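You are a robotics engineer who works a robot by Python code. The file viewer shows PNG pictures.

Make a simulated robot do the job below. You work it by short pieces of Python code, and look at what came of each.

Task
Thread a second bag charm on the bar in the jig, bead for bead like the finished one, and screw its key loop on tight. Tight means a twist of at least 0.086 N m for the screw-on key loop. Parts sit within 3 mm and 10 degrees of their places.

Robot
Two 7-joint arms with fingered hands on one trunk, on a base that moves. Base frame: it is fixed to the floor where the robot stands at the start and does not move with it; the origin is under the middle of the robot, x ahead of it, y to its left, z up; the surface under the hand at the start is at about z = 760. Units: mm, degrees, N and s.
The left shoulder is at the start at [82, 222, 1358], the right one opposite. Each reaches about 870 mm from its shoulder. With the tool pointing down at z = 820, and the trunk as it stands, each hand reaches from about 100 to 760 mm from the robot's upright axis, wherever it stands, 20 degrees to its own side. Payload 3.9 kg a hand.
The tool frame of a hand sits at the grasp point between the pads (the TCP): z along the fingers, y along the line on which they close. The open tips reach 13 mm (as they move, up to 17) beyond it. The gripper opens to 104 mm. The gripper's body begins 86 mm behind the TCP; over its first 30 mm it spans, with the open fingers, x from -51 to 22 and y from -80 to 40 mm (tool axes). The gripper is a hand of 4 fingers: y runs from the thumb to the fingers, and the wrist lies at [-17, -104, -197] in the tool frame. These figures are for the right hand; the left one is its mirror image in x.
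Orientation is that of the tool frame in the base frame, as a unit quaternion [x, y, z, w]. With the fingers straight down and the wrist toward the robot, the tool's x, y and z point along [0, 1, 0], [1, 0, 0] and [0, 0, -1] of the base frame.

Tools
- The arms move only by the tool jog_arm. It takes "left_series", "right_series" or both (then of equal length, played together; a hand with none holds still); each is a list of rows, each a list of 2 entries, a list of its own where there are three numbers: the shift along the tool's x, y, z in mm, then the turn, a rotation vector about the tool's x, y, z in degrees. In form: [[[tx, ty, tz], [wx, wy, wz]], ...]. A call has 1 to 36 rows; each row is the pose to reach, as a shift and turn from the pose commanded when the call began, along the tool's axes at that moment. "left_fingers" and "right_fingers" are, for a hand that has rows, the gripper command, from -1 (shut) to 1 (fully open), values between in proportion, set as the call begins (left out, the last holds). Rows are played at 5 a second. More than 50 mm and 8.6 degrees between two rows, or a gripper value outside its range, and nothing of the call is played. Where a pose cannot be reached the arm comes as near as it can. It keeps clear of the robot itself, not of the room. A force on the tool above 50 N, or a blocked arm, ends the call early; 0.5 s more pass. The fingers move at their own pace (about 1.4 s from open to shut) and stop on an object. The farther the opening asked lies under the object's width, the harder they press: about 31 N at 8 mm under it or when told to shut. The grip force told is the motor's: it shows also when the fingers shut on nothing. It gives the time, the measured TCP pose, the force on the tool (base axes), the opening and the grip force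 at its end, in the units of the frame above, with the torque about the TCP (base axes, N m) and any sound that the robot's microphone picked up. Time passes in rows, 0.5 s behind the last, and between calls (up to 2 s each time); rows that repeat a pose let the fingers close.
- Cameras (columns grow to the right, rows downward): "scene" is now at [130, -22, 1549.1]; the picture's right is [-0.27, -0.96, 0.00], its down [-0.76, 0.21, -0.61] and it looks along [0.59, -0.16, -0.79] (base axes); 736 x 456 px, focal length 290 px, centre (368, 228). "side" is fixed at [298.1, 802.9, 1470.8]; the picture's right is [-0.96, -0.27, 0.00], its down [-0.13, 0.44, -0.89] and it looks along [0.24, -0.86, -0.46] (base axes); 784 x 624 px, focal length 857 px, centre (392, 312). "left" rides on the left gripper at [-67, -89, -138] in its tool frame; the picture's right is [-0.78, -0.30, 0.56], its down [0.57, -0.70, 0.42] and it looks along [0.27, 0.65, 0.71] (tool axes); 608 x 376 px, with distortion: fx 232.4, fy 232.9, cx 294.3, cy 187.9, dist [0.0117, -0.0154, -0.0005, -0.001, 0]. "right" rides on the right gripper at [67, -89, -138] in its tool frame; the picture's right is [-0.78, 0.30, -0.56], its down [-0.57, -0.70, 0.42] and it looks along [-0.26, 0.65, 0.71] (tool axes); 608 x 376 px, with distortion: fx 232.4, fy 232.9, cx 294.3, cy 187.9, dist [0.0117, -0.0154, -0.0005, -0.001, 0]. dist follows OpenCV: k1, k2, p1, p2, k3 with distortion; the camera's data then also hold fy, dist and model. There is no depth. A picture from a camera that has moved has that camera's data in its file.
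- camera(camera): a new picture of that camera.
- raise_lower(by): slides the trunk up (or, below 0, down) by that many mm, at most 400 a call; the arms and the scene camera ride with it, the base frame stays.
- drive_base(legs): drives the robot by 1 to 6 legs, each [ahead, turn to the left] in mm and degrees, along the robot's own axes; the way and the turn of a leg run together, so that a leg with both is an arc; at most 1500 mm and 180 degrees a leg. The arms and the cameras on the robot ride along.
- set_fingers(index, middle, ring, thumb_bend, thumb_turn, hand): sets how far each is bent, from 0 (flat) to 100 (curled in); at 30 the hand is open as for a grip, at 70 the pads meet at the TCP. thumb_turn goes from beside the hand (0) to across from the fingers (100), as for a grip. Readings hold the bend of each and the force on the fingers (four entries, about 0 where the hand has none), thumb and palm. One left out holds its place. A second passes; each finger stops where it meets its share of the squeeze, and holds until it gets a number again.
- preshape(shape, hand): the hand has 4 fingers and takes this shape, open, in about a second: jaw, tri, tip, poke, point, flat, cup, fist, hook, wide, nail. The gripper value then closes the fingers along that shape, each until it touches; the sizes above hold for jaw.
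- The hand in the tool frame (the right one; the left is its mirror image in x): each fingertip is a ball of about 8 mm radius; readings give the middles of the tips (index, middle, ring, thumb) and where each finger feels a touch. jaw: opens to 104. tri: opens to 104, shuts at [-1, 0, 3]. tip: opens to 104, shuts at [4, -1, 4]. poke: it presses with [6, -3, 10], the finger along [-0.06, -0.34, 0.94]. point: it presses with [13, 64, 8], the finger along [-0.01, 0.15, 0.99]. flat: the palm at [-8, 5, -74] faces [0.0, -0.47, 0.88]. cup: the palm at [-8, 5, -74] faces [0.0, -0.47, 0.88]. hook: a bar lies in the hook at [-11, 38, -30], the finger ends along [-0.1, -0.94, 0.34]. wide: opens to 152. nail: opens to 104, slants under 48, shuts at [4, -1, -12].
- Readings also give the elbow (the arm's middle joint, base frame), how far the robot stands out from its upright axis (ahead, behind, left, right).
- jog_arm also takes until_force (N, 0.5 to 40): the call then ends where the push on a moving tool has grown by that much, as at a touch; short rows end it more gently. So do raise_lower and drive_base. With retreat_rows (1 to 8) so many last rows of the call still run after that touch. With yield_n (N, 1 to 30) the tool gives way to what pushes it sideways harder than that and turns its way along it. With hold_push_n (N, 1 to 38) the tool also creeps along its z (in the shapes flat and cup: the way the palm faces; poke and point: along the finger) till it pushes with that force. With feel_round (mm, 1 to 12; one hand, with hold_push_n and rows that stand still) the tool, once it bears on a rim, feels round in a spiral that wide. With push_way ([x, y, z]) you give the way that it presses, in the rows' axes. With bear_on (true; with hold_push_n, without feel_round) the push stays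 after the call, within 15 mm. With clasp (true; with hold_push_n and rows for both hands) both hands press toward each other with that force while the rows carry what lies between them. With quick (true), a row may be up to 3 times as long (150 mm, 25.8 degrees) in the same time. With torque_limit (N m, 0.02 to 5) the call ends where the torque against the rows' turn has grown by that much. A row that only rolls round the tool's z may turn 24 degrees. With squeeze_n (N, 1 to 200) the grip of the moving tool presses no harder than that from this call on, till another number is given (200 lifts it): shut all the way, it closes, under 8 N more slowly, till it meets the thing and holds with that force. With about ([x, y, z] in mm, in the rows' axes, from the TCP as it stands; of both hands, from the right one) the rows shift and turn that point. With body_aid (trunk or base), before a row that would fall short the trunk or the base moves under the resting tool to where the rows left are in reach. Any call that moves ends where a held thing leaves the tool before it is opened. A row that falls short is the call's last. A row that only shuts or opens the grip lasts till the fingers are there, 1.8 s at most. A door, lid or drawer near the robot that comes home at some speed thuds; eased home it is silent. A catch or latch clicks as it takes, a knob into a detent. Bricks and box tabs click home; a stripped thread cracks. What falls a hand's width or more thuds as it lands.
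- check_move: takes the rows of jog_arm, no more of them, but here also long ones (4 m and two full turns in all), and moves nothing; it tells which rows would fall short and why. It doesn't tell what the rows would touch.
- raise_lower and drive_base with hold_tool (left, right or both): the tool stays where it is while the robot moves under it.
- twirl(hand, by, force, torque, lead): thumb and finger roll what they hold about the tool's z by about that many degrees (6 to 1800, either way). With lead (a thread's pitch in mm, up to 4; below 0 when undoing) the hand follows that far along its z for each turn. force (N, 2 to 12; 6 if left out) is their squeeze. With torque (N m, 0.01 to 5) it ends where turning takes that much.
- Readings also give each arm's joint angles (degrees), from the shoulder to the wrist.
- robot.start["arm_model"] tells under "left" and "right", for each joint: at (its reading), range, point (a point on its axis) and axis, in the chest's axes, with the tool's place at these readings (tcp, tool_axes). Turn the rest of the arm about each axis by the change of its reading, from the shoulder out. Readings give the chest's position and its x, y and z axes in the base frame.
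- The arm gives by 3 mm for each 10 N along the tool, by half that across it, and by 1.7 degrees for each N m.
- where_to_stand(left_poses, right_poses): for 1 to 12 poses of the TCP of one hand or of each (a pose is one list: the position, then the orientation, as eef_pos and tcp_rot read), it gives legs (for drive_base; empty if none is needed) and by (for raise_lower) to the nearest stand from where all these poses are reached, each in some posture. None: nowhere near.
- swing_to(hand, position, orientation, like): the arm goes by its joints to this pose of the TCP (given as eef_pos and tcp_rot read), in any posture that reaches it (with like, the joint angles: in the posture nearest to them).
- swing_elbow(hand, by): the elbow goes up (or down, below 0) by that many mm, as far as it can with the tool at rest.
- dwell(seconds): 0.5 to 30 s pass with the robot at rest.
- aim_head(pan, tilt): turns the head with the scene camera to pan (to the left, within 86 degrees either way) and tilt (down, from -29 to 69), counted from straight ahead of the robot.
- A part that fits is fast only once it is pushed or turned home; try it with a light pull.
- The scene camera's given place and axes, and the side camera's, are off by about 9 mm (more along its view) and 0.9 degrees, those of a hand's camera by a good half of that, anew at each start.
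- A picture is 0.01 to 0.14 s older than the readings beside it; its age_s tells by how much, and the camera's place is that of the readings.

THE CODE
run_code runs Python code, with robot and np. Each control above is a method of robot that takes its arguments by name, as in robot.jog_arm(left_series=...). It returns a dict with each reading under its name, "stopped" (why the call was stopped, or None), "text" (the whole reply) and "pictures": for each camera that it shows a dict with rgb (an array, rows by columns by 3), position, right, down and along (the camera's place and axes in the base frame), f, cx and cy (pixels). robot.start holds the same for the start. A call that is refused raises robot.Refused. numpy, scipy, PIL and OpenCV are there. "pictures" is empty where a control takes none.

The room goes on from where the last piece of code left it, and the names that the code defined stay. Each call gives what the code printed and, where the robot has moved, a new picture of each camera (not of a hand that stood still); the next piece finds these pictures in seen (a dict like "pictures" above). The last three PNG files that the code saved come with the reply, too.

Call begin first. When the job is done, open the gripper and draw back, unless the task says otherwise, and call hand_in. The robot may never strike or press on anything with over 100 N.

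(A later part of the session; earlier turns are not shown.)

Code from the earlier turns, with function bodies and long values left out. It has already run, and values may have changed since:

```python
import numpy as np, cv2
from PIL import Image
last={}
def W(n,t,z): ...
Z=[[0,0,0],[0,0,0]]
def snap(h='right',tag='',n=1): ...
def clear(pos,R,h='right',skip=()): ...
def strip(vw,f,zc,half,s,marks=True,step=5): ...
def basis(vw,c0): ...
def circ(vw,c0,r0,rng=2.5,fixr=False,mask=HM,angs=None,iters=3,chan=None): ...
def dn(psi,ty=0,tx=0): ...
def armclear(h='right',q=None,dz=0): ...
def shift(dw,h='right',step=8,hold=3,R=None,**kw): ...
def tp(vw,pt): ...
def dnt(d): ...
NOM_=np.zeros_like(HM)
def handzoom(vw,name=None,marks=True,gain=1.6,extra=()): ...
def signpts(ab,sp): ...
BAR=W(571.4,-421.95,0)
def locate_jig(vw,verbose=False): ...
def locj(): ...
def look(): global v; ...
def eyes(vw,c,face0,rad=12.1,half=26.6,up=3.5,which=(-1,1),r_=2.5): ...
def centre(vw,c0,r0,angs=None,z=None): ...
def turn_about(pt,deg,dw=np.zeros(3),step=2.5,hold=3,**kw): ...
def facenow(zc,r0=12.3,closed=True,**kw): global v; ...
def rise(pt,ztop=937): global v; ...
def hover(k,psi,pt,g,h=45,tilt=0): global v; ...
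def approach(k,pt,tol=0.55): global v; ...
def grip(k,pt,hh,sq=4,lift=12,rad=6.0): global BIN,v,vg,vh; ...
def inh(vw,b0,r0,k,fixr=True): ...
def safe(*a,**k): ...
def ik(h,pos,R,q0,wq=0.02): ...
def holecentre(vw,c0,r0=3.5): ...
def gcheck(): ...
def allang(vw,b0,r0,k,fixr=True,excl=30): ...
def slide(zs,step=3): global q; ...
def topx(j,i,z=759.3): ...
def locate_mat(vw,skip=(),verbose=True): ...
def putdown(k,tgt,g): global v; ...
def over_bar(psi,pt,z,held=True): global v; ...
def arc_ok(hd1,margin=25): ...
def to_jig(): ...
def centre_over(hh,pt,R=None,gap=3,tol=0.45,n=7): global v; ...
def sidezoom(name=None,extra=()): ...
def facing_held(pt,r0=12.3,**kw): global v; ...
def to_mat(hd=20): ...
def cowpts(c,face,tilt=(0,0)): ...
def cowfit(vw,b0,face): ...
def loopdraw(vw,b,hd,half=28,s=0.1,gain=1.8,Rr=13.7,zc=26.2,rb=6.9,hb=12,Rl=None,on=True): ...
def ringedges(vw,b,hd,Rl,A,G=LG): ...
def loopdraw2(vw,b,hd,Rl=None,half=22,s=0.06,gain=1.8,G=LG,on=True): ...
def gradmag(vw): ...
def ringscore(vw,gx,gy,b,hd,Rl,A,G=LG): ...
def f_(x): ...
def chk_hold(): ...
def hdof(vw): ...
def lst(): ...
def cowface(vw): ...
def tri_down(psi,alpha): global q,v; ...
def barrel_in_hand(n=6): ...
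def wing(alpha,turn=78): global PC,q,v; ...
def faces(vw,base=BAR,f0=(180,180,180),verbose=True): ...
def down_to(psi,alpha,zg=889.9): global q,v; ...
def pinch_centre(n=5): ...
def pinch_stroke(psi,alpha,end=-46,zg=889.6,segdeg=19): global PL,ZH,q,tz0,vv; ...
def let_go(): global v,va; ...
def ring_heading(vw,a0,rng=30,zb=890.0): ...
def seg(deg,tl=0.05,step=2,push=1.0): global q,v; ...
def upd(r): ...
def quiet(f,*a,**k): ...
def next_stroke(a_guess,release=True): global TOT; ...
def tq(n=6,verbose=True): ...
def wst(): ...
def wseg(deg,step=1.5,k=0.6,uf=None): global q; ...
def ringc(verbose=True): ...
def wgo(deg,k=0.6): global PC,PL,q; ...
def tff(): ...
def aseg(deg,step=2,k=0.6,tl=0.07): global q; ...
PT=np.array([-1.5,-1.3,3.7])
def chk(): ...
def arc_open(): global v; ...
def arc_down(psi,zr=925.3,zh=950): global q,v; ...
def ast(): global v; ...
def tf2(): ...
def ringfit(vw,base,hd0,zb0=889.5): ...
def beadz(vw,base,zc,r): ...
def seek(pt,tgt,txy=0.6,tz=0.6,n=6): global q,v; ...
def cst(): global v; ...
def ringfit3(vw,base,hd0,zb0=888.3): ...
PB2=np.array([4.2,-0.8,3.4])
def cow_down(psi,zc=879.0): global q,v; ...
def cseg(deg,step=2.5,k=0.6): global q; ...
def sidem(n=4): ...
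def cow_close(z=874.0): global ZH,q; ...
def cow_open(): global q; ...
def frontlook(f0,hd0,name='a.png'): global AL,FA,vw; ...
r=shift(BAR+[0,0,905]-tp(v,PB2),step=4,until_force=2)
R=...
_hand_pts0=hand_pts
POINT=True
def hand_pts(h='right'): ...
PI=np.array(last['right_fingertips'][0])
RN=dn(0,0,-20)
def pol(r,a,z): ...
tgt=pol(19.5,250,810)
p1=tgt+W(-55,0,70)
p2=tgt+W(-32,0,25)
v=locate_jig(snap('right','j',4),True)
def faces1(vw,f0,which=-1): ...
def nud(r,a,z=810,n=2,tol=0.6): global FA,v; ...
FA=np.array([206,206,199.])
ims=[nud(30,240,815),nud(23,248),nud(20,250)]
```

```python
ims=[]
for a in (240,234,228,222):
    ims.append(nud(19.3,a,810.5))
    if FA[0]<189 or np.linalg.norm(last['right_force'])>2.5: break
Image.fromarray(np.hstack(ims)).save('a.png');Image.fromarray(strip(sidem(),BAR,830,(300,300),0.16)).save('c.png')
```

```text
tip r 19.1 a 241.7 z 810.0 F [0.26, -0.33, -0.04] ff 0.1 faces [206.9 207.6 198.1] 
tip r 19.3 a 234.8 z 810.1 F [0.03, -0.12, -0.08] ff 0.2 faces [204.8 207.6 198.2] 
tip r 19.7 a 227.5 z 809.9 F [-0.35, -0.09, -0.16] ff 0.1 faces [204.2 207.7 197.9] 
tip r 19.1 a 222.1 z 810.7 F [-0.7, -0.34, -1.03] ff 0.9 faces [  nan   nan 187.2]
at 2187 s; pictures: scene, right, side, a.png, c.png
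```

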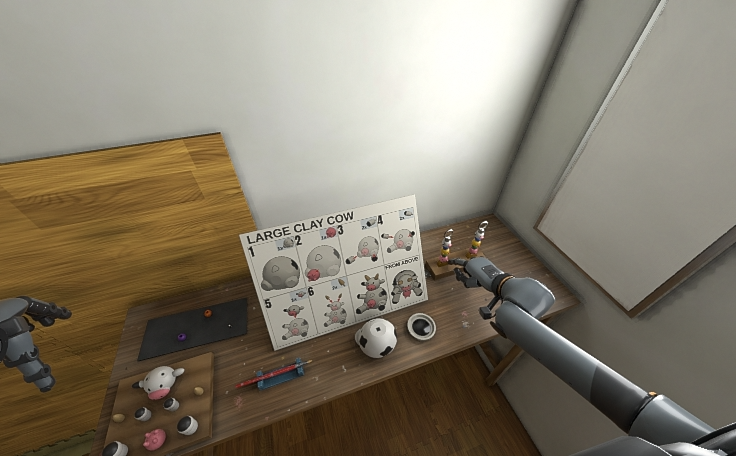

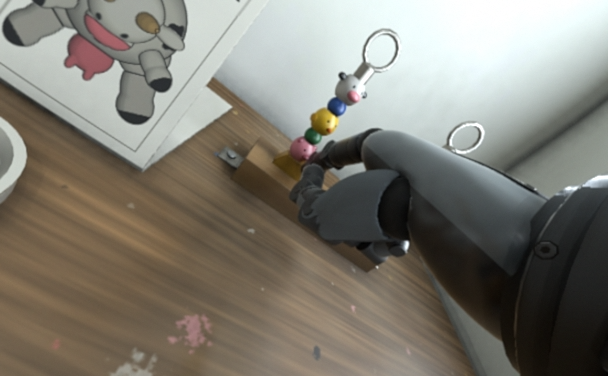

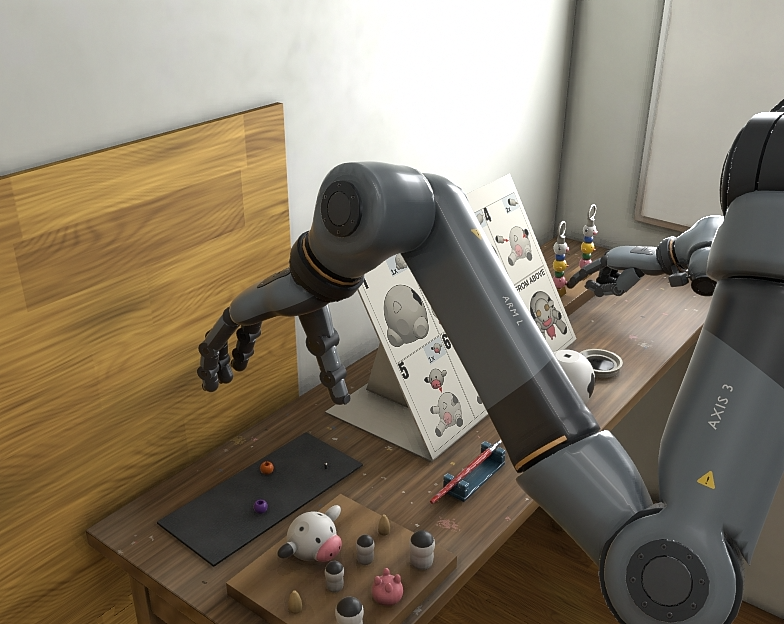

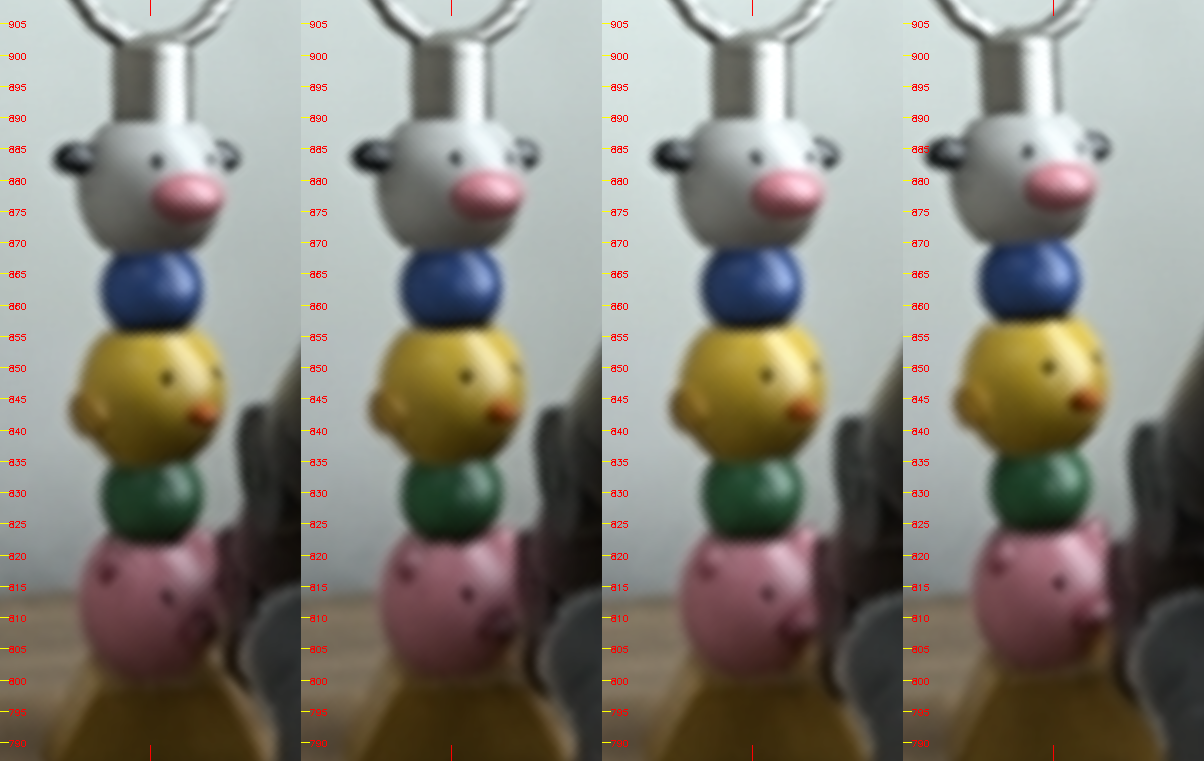

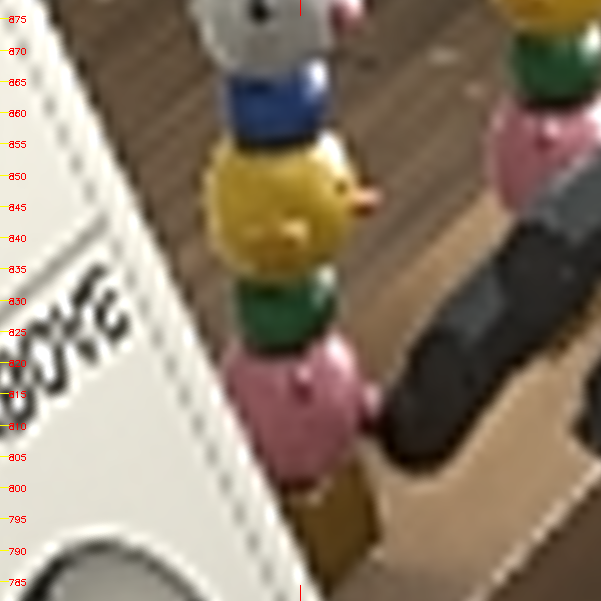

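```python
ims=[nud(24,226,810,n=1)]
r=shift(W(-25,0,15),step=5);v=locate_jig(snap('right','j',4));print(faces1(v,(205,207,198)));ims.append(strip(v,BAR,848,(150,380),0.16))
Image.fromarray(np.hstack(ims)).save('b.png')
p1=pol(19.5,250,810)+W(-60,0,75);safe(p1-RN.apply(PI),RN,step=12,astep=4)
safe(W(440,-470,915),dn(-10),astep=4,hold=2)
POINT=False
upd(robot.preshape(shape='tri',hand='right'));upd(robot.jog_arm(right_series=[Z]*8,right_fingers=-0.5,squeeze_n=15))
upd(robot.set_fingers(hand='right',index=55,middle=54,thumb_bend=54));upd(robot.dwell(seconds=1));print(last['right_fingertips'],last['right_bend'],last['right_elbow'],last['right_joint angles'])
frontlook((205,206,198),93)
```

```text
tip r 22.6 a 227.8 z 811.3 F [-0.13, -0.53, -0.08] ff 0.0 faces [205.6 207.9 198.4] 
[202.8 206.  197.6]
!! goto right err [ 1.4 -0.4  2.1] 0.54 None
[[9.3, 26.3, 3.9], [-11.6, 28.1, 4.4], [-30.0, -6.7, -53.1], [-0.9, -28.8, 3.8]] [55.0, 54.0, 95.0, 55.0, 100.0] [-190.3, -460.2, 1191.0] [-19.3, 75.2, -7.4, 118.6, 39.3, -43.7, 43.3]
pig az 176 side off 0.28 [(206.7, 4.2), (227.5, -1.3)]
chick az 176 side off 0.33 [(206.6, 3.8), (205.1, 3.7)]
cow az 176 side off -0.0 [(199.2, 3.3), (199.1, 3.4)]
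faces [217.1 205.8 199.1] ring [  0.25 888.27  92.45] [(0.3, 812.27), (0.33, 845.61), (0.03, 879.21)] elbow [-172.7, -458.7, 1145.2]
at 2202 s; pictures: scene, right, side, b.png, a.png
```

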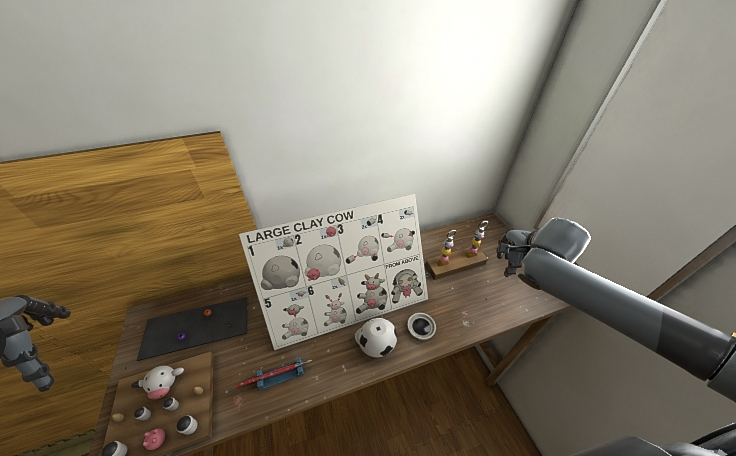

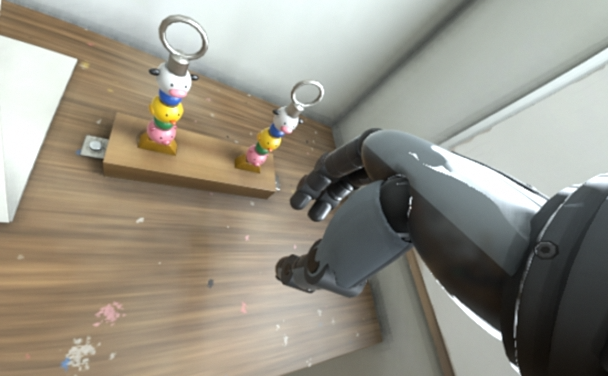

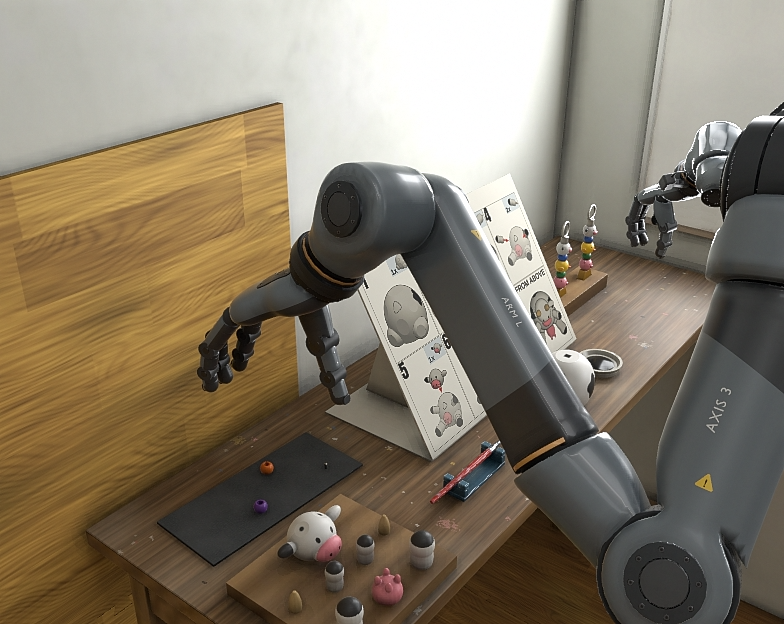

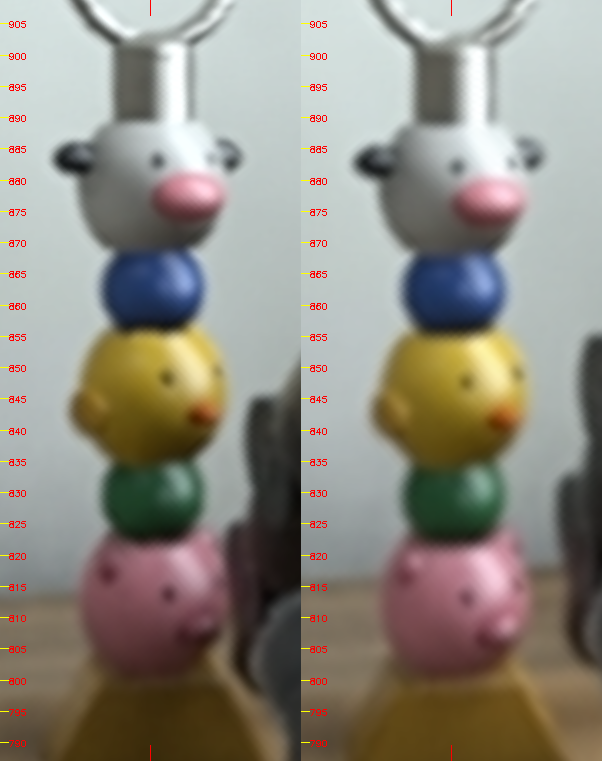

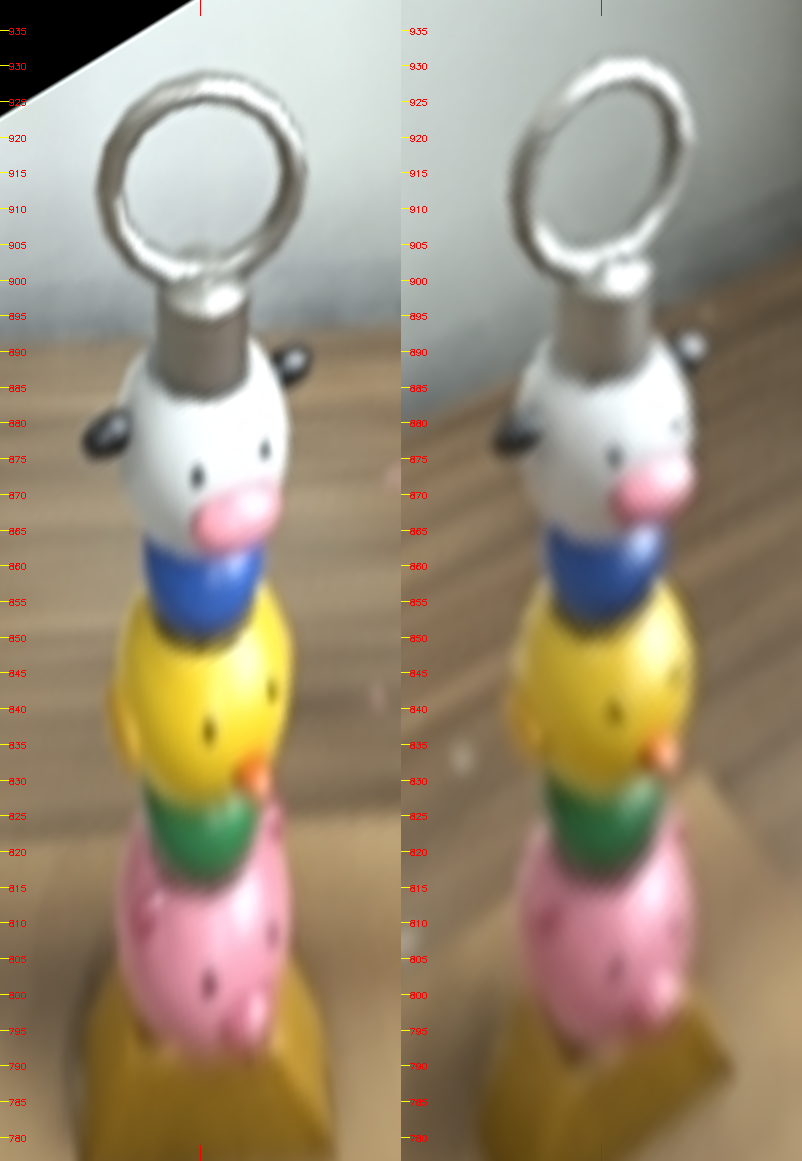

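```python
safe(W(470,-470,985),dn(-10),hold=2)
upd(robot.swing_elbow(hand='right',by=-80));print(last['right_elbow'],armclear())
R=dn(30);safe(BAR+[0,0,975]-R.apply(PB2),R,step=15,astep=5,margin=8,hold=2)
cow_down(60,874.0)
cow_close(873.5);upd(robot.dwell(seconds=2));q=cst();ss=[sidem(3)];hs=[handzoom(v,gain=1.2)]
for d in (-15,-15):
    r=cseg(d);ss.append(sidem(3));tq(3)
    if r['stopped'] or np.linalg.norm(last['right_force'])>2.5: break
hs.append(handzoom(v,gain=1.2))
Image.fromarray(np.hstack([strip(x,BAR,855,(140,520),0.16) for x in ss])).save('c.png');Image.fromarray(np.hstack(hs)).save('a.png')
```

```text
!! goto right err [ 2.79  0.54 -0.3 ] 0.43 None
[-164.6, -459.8, 1141.1] {'rwall': 152, 'fin': 277, 'sign': 291, 'table': 298}
!! goto right err [-1.    2.82  1.2 ] 0.23 None
!! goto right err [-2.04 -1.51 -1.8 ] 0.17 None
  servo err [ 0.29 -0.52  0.59]
[ -0.43  -1.14 915.16] [0.0, 0.0, 0.1, 0.1, 0.0, 0.1]
[ -0.58  -0.01 891.87] [0.1, 0.1, 0.0, 0.1, 0.1, 0.0]
  err [0.68 1.01 3.26] [0.0, 0.0, 0.1, 0.0, 0.0, 0.0]
  err [-0.04 -0.21  0.44] [0.1, 0.0, 0.1, 0.1, 0.0, 0.1]
{'fin': 82, 'rwall': 104, 'sign': 151, 'bar': 160}
  err [ 0.1  -0.18 -0.18] [0.0, 0.0, 0.0, 0.1, 0.0, 0.1]
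psi 60.1 off [  0.   -0.2 873.4] F [-0.17, -0.18, 0.17] ff 0.0 0.0 Tz 0.03 touch None tips [7.9, 16.7, 3.9] [0.9, -16.6, 3.0]  
psi 60.1 off [  0.    0.  873.7] F [-0.15, 0.43, 0.68] ff 0.3 0.1 Tz -0.04 touch None tips [8.3, 13.9, 5.3] [-0.2, -18.1, 2.9]  
psi 45.0 off [  0.1  -0.7 873.1] F [0.19, 0.39, 1.05] ff 0.0 0.1 Tz 0.02 touch None tips [8.0, 14.9, 3.7] [-0.2, -18.1, 2.9]  
   Tz 0.0041 +- 0.0104 Txy [ 0.02 -0.02] F [-0.    0.34  0.67] ff [0.1, 0.1] 0.1 touch None
psi 30.1 off [  0.2  -0.5 874.1] F [0.41, 0.32, 0.62] ff 0.1 0.0 Tz 0.01 touch None tips [8.0, 14.9, 3.7] [-0.2, -18.1, 2.9]  
   Tz 0.0002 +- 0.0104 Txy [0.03 0.01] F [-0.08  0.42  1.1 ] ff [0.1, 0.0] 0.0 touch None
at 2239 s; pictures: scene, right, side, c.png, a.png
```

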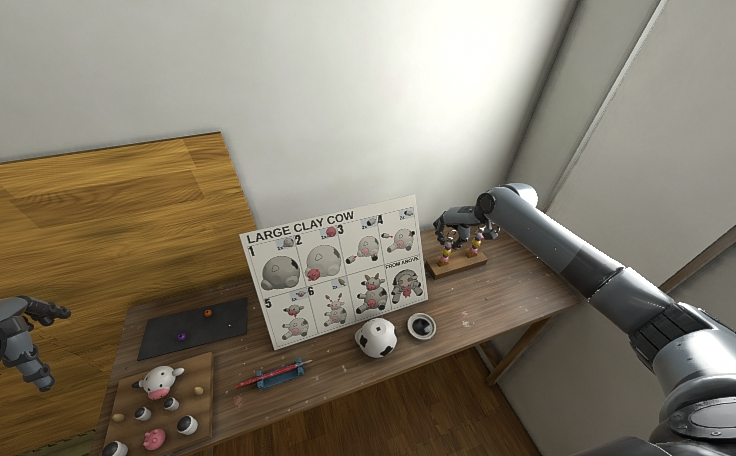

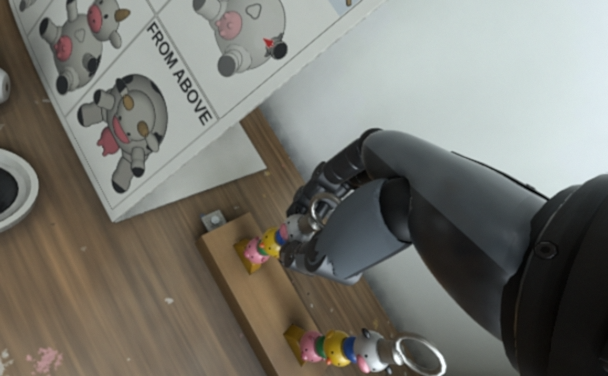

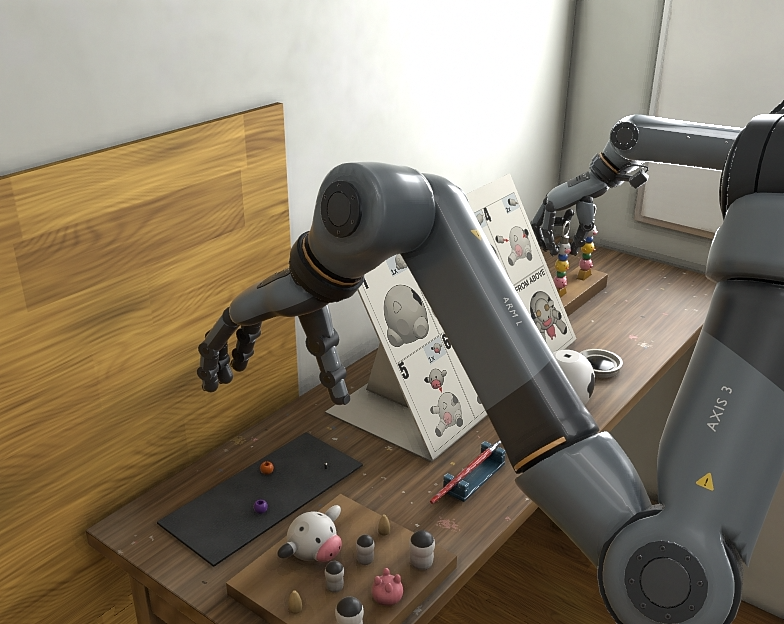

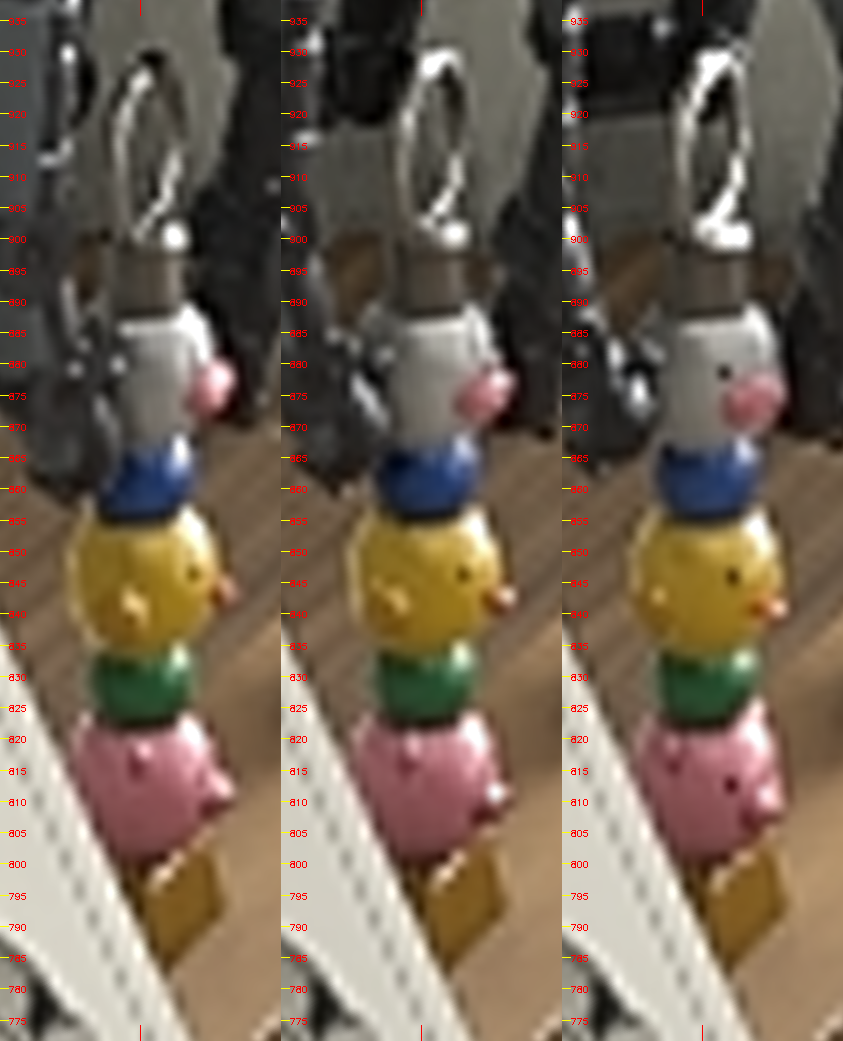

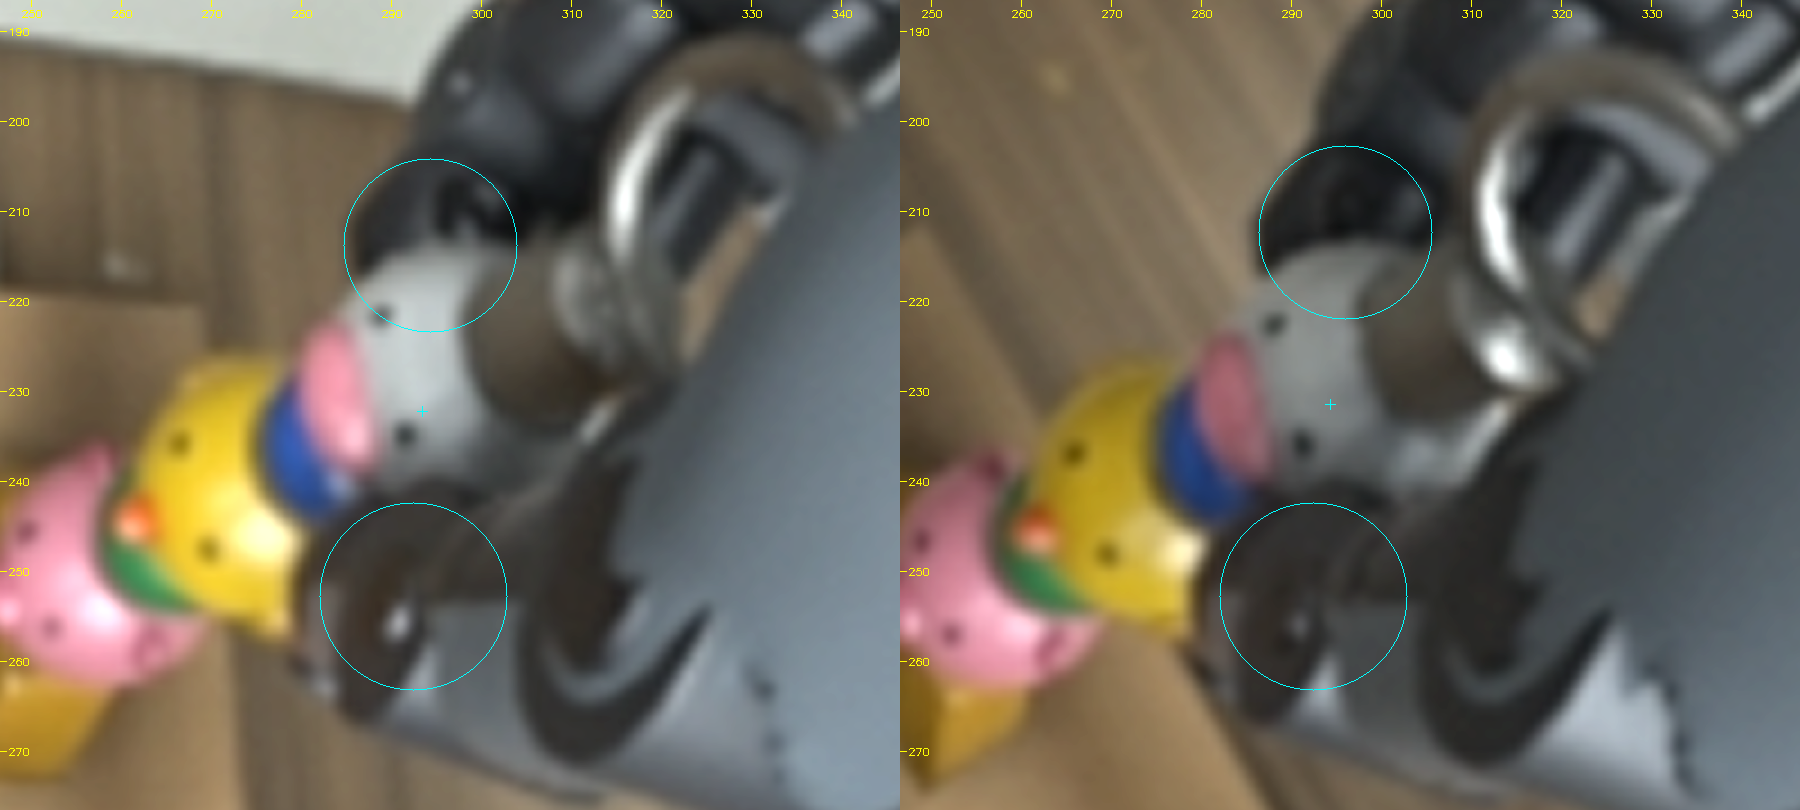

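```python
cow_open()
v=locate_jig(snap('right','j',6));print(faces(v,BAR,(165,165,157)),faces1(v,(165,165,157)))
handzoom(v,'a.png',gain=1.2);
```

```text
psi 30.1 off [  0.2  -0.7 873.8] F [0.12, 0.31, 0.09] ff 0.1 0.0 Tz -0.01 touch None tips [9.1, 27.1, 3.7] [-1.2, -30.0, 2.4]  
pig az 174 side off 0.82 [(161.3, 3.3), (160.5, 3.8)]
chick az 174 side off 1.02 [(162.0, 2.9), (159.3, 3.5)]
cow az 174 side off -0.42 [(163.4, 4.0), (161.8, 2.7)]
[160.9, 160.65, 162.60000000000002] [161.  161.8 156.6]
at 2244 s; pictures: scene, right, side, a.png
```

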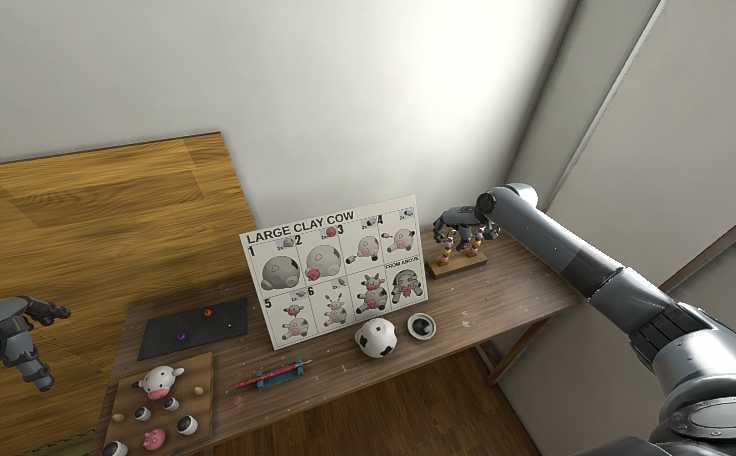

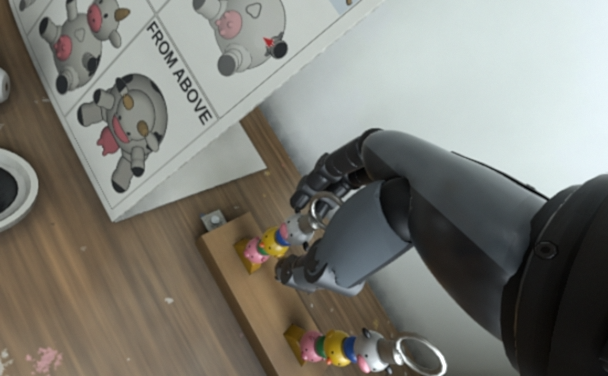

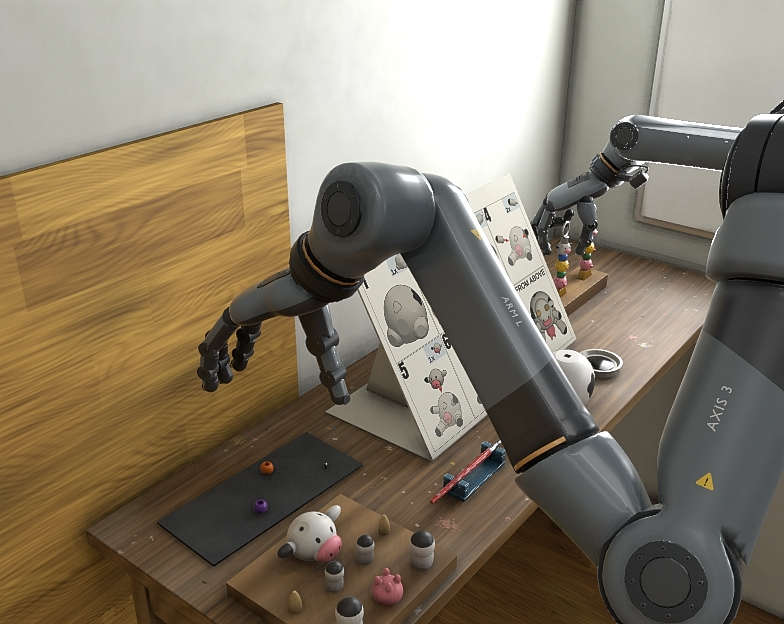

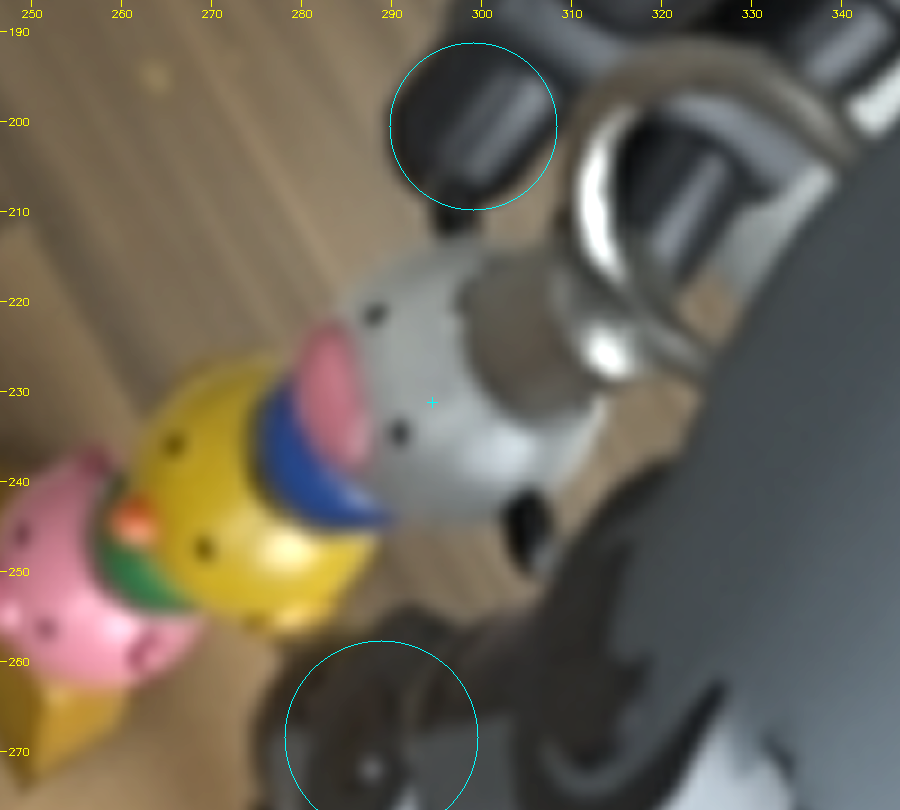

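```python
r=shift(BAR+[0,0,905]-tp(v,PB2),step=4,until_force=2);v=locj();assert not r['stopped']
rise(PB2,968)
upd(robot.preshape(shape='tri',hand='right'));upd(robot.jog_arm(right_series=[Z]*8,right_fingers=-0.6,squeeze_n=15));print(last['right_fingertips'])
PL=PT.copy()
arc_down(3,zr=923.2)
v=locate_jig(snap('right','j',4));print(ringfit3(v,BAR,93),faces1(v,(161,163,157)))
r=upd(robot.jog_arm(right_series=[Z]*7,right_fingers=-1,squeeze_n=14));q=ast();print(last['right_touch'])
assert last['right_finger forces'][4]>11 and abs(q[2]-923.2)<1.5
ZH=q[2]-0.3
for d in (-45,-45):
    r=aseg(d,step=6,tl=0.12);print('    tf2',tf2(),last['right_touch'])
    if r['stopped'] or tff() is None or np.linalg.norm(last['right_force'])>3.5: break
tq(3)
Image.fromarray(strip(sidem(),BAR,855,(140,520),0.16)).save('c.png');handzoom(v,'a.png',gain=1.1);
```

```text
risen [  1.45  -1.97 969.14]
[[7.8, 17.7, 4.1], [-11.1, 17.7, 4.2], [-30.0, -6.7, -53.1], [-0.2, -18.4, 2.9]]
  servo err [-0.9  -0.23  1.15]
  err [0.27 0.01 0.16] [0.0, 0.0, 0.0, 0.0, 0.0, 0.0]
[  0.07 886.42 107.92   2.14] [  nan 162.  153.7]
psi 3.2 off [  0.5   0.  922.8] F [0.13, 0.01, -0.09] ff 6.9 5.8 12.6 Tff 0.0164 Tz 0.02  
[[7.0, 2.5, 3.6], [-11.6, 2.0, 3.0], None, [-0.2, -1.0, 0.0]]
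psi -41.8 off [ -0.   -0.8 923.7] F [-0.26, -0.4, 0.19] ff 6.0 6.5 12.5 Tff 0.0467 Tz 0.03  
    tf2 0.03 [[7.2, 1.3, 2.9], [-11.9, 1.5, 3.5], None, [1.0, -1.5, -0.2]]
psi -86.7 off [ -1.6   1.1 922.9] F [-0.13, -0.55, -0.26] ff 5.2 8.0 12.9 Tff 0.0602 Tz 0.08  
    tf2 0.0516 [[7.4, 0.3, 2.6], [-12.0, 3.1, 4.5], None, [0.2, -3.1, 0.0]]
   Tz 0.0862 +- 0.0104 Txy [-0.06  0.05] F [ 0.02 -0.49  0.09] ff [5.1, 7.6] 12.2 touch [[7.2, 0.4, 1.5], [-11.4, 3.4, 3.2], None, [0.7, -2.9, 0.3]]
at 2270 s; pictures: scene, right, side, c.png, a.png
```

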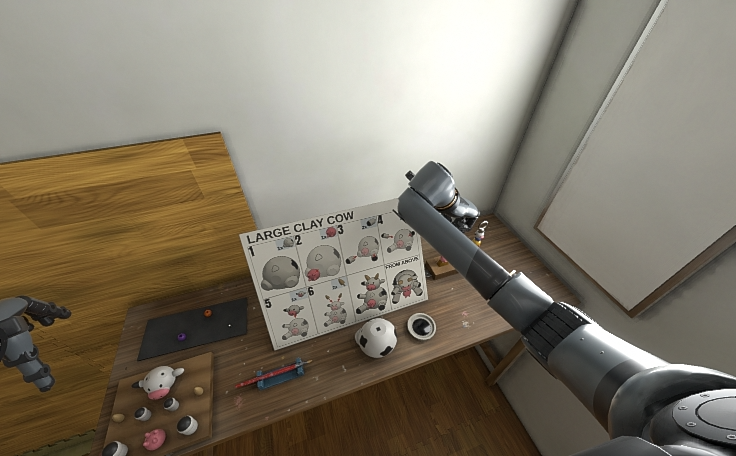

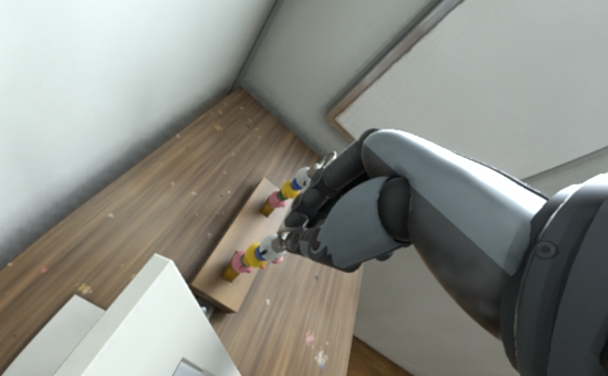

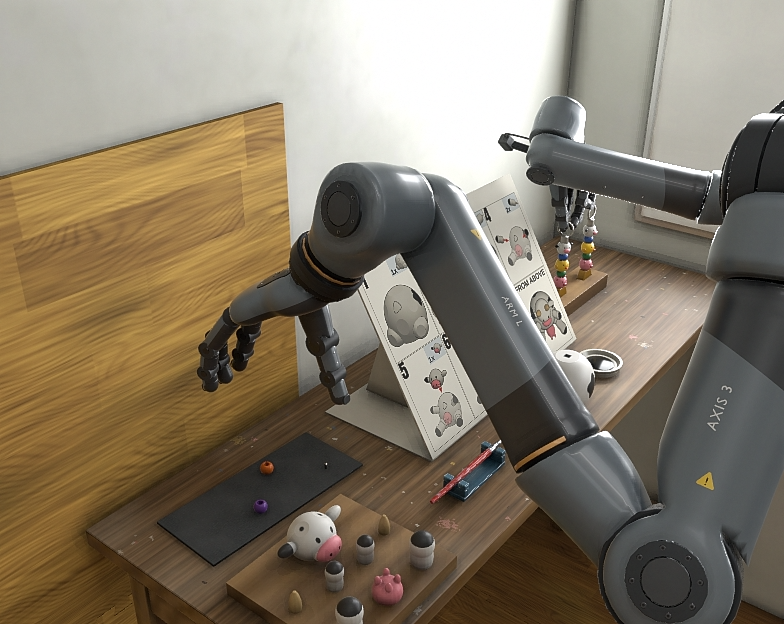

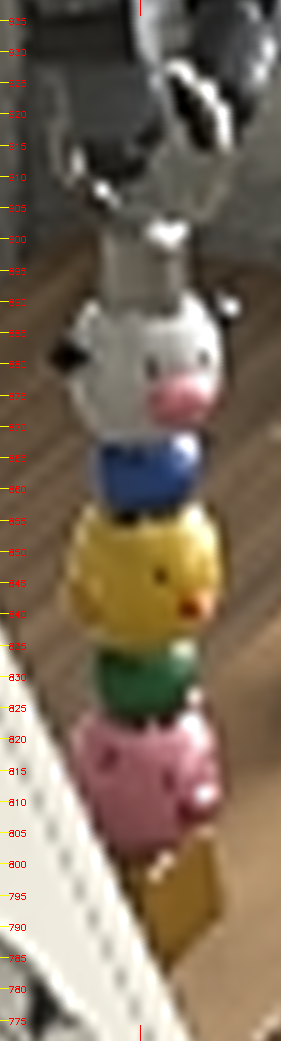

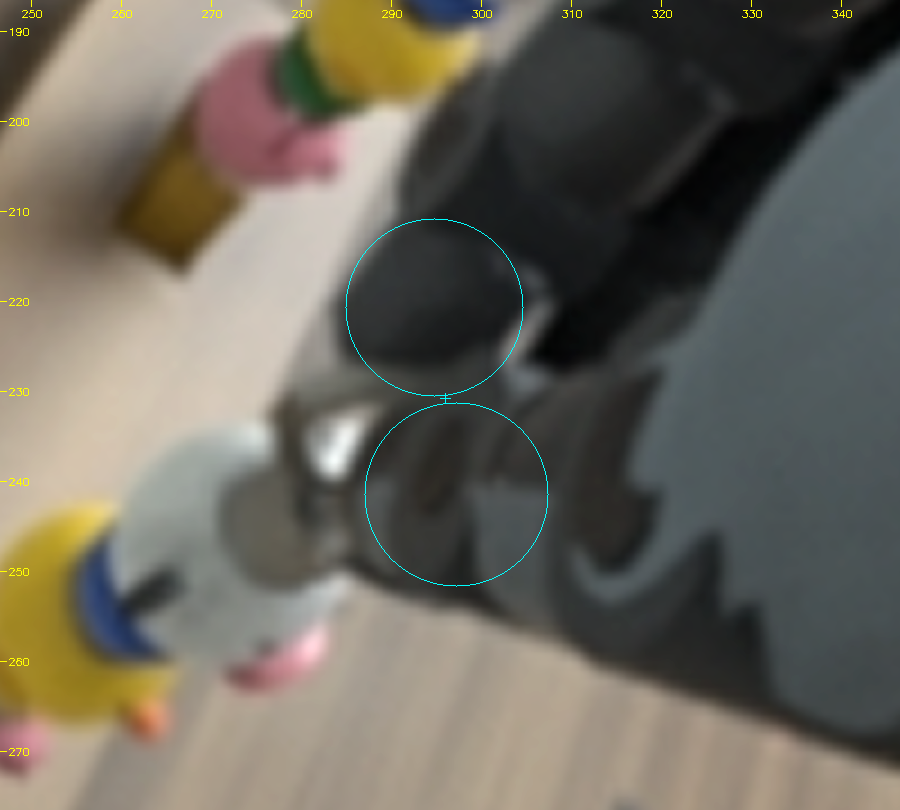

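```python
ZH=q[2]
for d in (10,10,10):
    r=aseg(d,step=2.5,tl=None,k=0.5);print('    tf2',tf2(),last['right_touch']);tq(4)
a1=handzoom(v,gain=1.1)
r=aseg(-31,step=6,tl=None,k=0.5);print('    tf2',tf2(),last['right_touch']);tq(3)
Image.fromarray(strip(sidem(),BAR,855,(140,520),0.16)).save('c.png');Image.fromarray(np.hstack([a1,handzoom(v,gain=1.1)])).save('a.png')
```

```text
psi -76.9 off [  0.5   0.2 922.7] F [-0.46, -0.65, 0.06] ff 4.6 3.9 8.6 Tff 0.0146 Tz 0.02  
    tf2 0.0113 [[8.1, 2.5, 3.0], [-10.9, 0.1, 2.6], None, [1.1, -2.0, -1.1]]
   Tz 0.0119 +- 0.009 Txy [-0.04  0.01] F [-0.08 -0.37 -0.12] ff [4.5, 3.9] 8.3 touch [[7.4, 1.5, 2.6], [-11.1, 0.3, 3.2], None, [1.2, -1.8, -0.6]]
psi -67.3 off [ -0.6  -0.5 921.9] F [0.0, -0.61, -0.32] ff 8.7 3.6 12.5 Tff -0.0452 Tz -0.01  
    tf2 -0.0194 [[8.4, 3.2, 3.9], [-11.5, -0.5, 3.1], None, [-1.1, -2.3, -2.1]]
   Tz -0.0481 +- 0.009 Txy [-0.05 -0.01] F [-0.12 -0.3  -0.03] ff [8.9, 3.7] 12.8 touch [[8.1, 3.7, 4.7], [-10.9, 0.6, 2.3], None, [0.5, -1.6, -1.7]]
psi -56.9 off [  0.3  -0.1 922.7] F [-0.12, -0.34, -0.07] ff 9.9 3.0 12.8 Tff -0.0367 Tz -0.06  
    tf2 -0.0339 [[7.5, 4.0, 4.0], [-12.1, -1.3, 2.4], None, [0.1, -2.0, -2.2]]
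   Tz -0.0558 +- 0.009 Txy [-0.08 -0.03] F [-0.29 -0.31  0.11] ff [9.8, 3.1] 13.0 touch [[8.6, 3.4, 3.6], [-10.3, 0.0, 2.7], None, [-1.1, -1.7, -1.9]]
psi -87.8 off [  0.7  -0.6 923. ] F [-0.71, -0.59, 0.14] ff 4.5 8.3 12.2 Tff 0.0683 Tz 0.09  
    tf2 0.0595 [[7.5, -0.9, 0.9], [-12.6, 4.5, 5.2], None, [-0.2, -2.9, -2.0]]
   Tz 0.0752 +- 0.0104 Txy [-0.08  0.06] F [-0.58 -0.48  0.09] ff [4.3, 7.8] 11.8 touch [[8.1, -0.5, 0.8], [-10.5, 2.8, 4.1], None, [2.4, -2.9, -2.3]]
at 2284 s; pictures: scene, side, c.png, a.png
```

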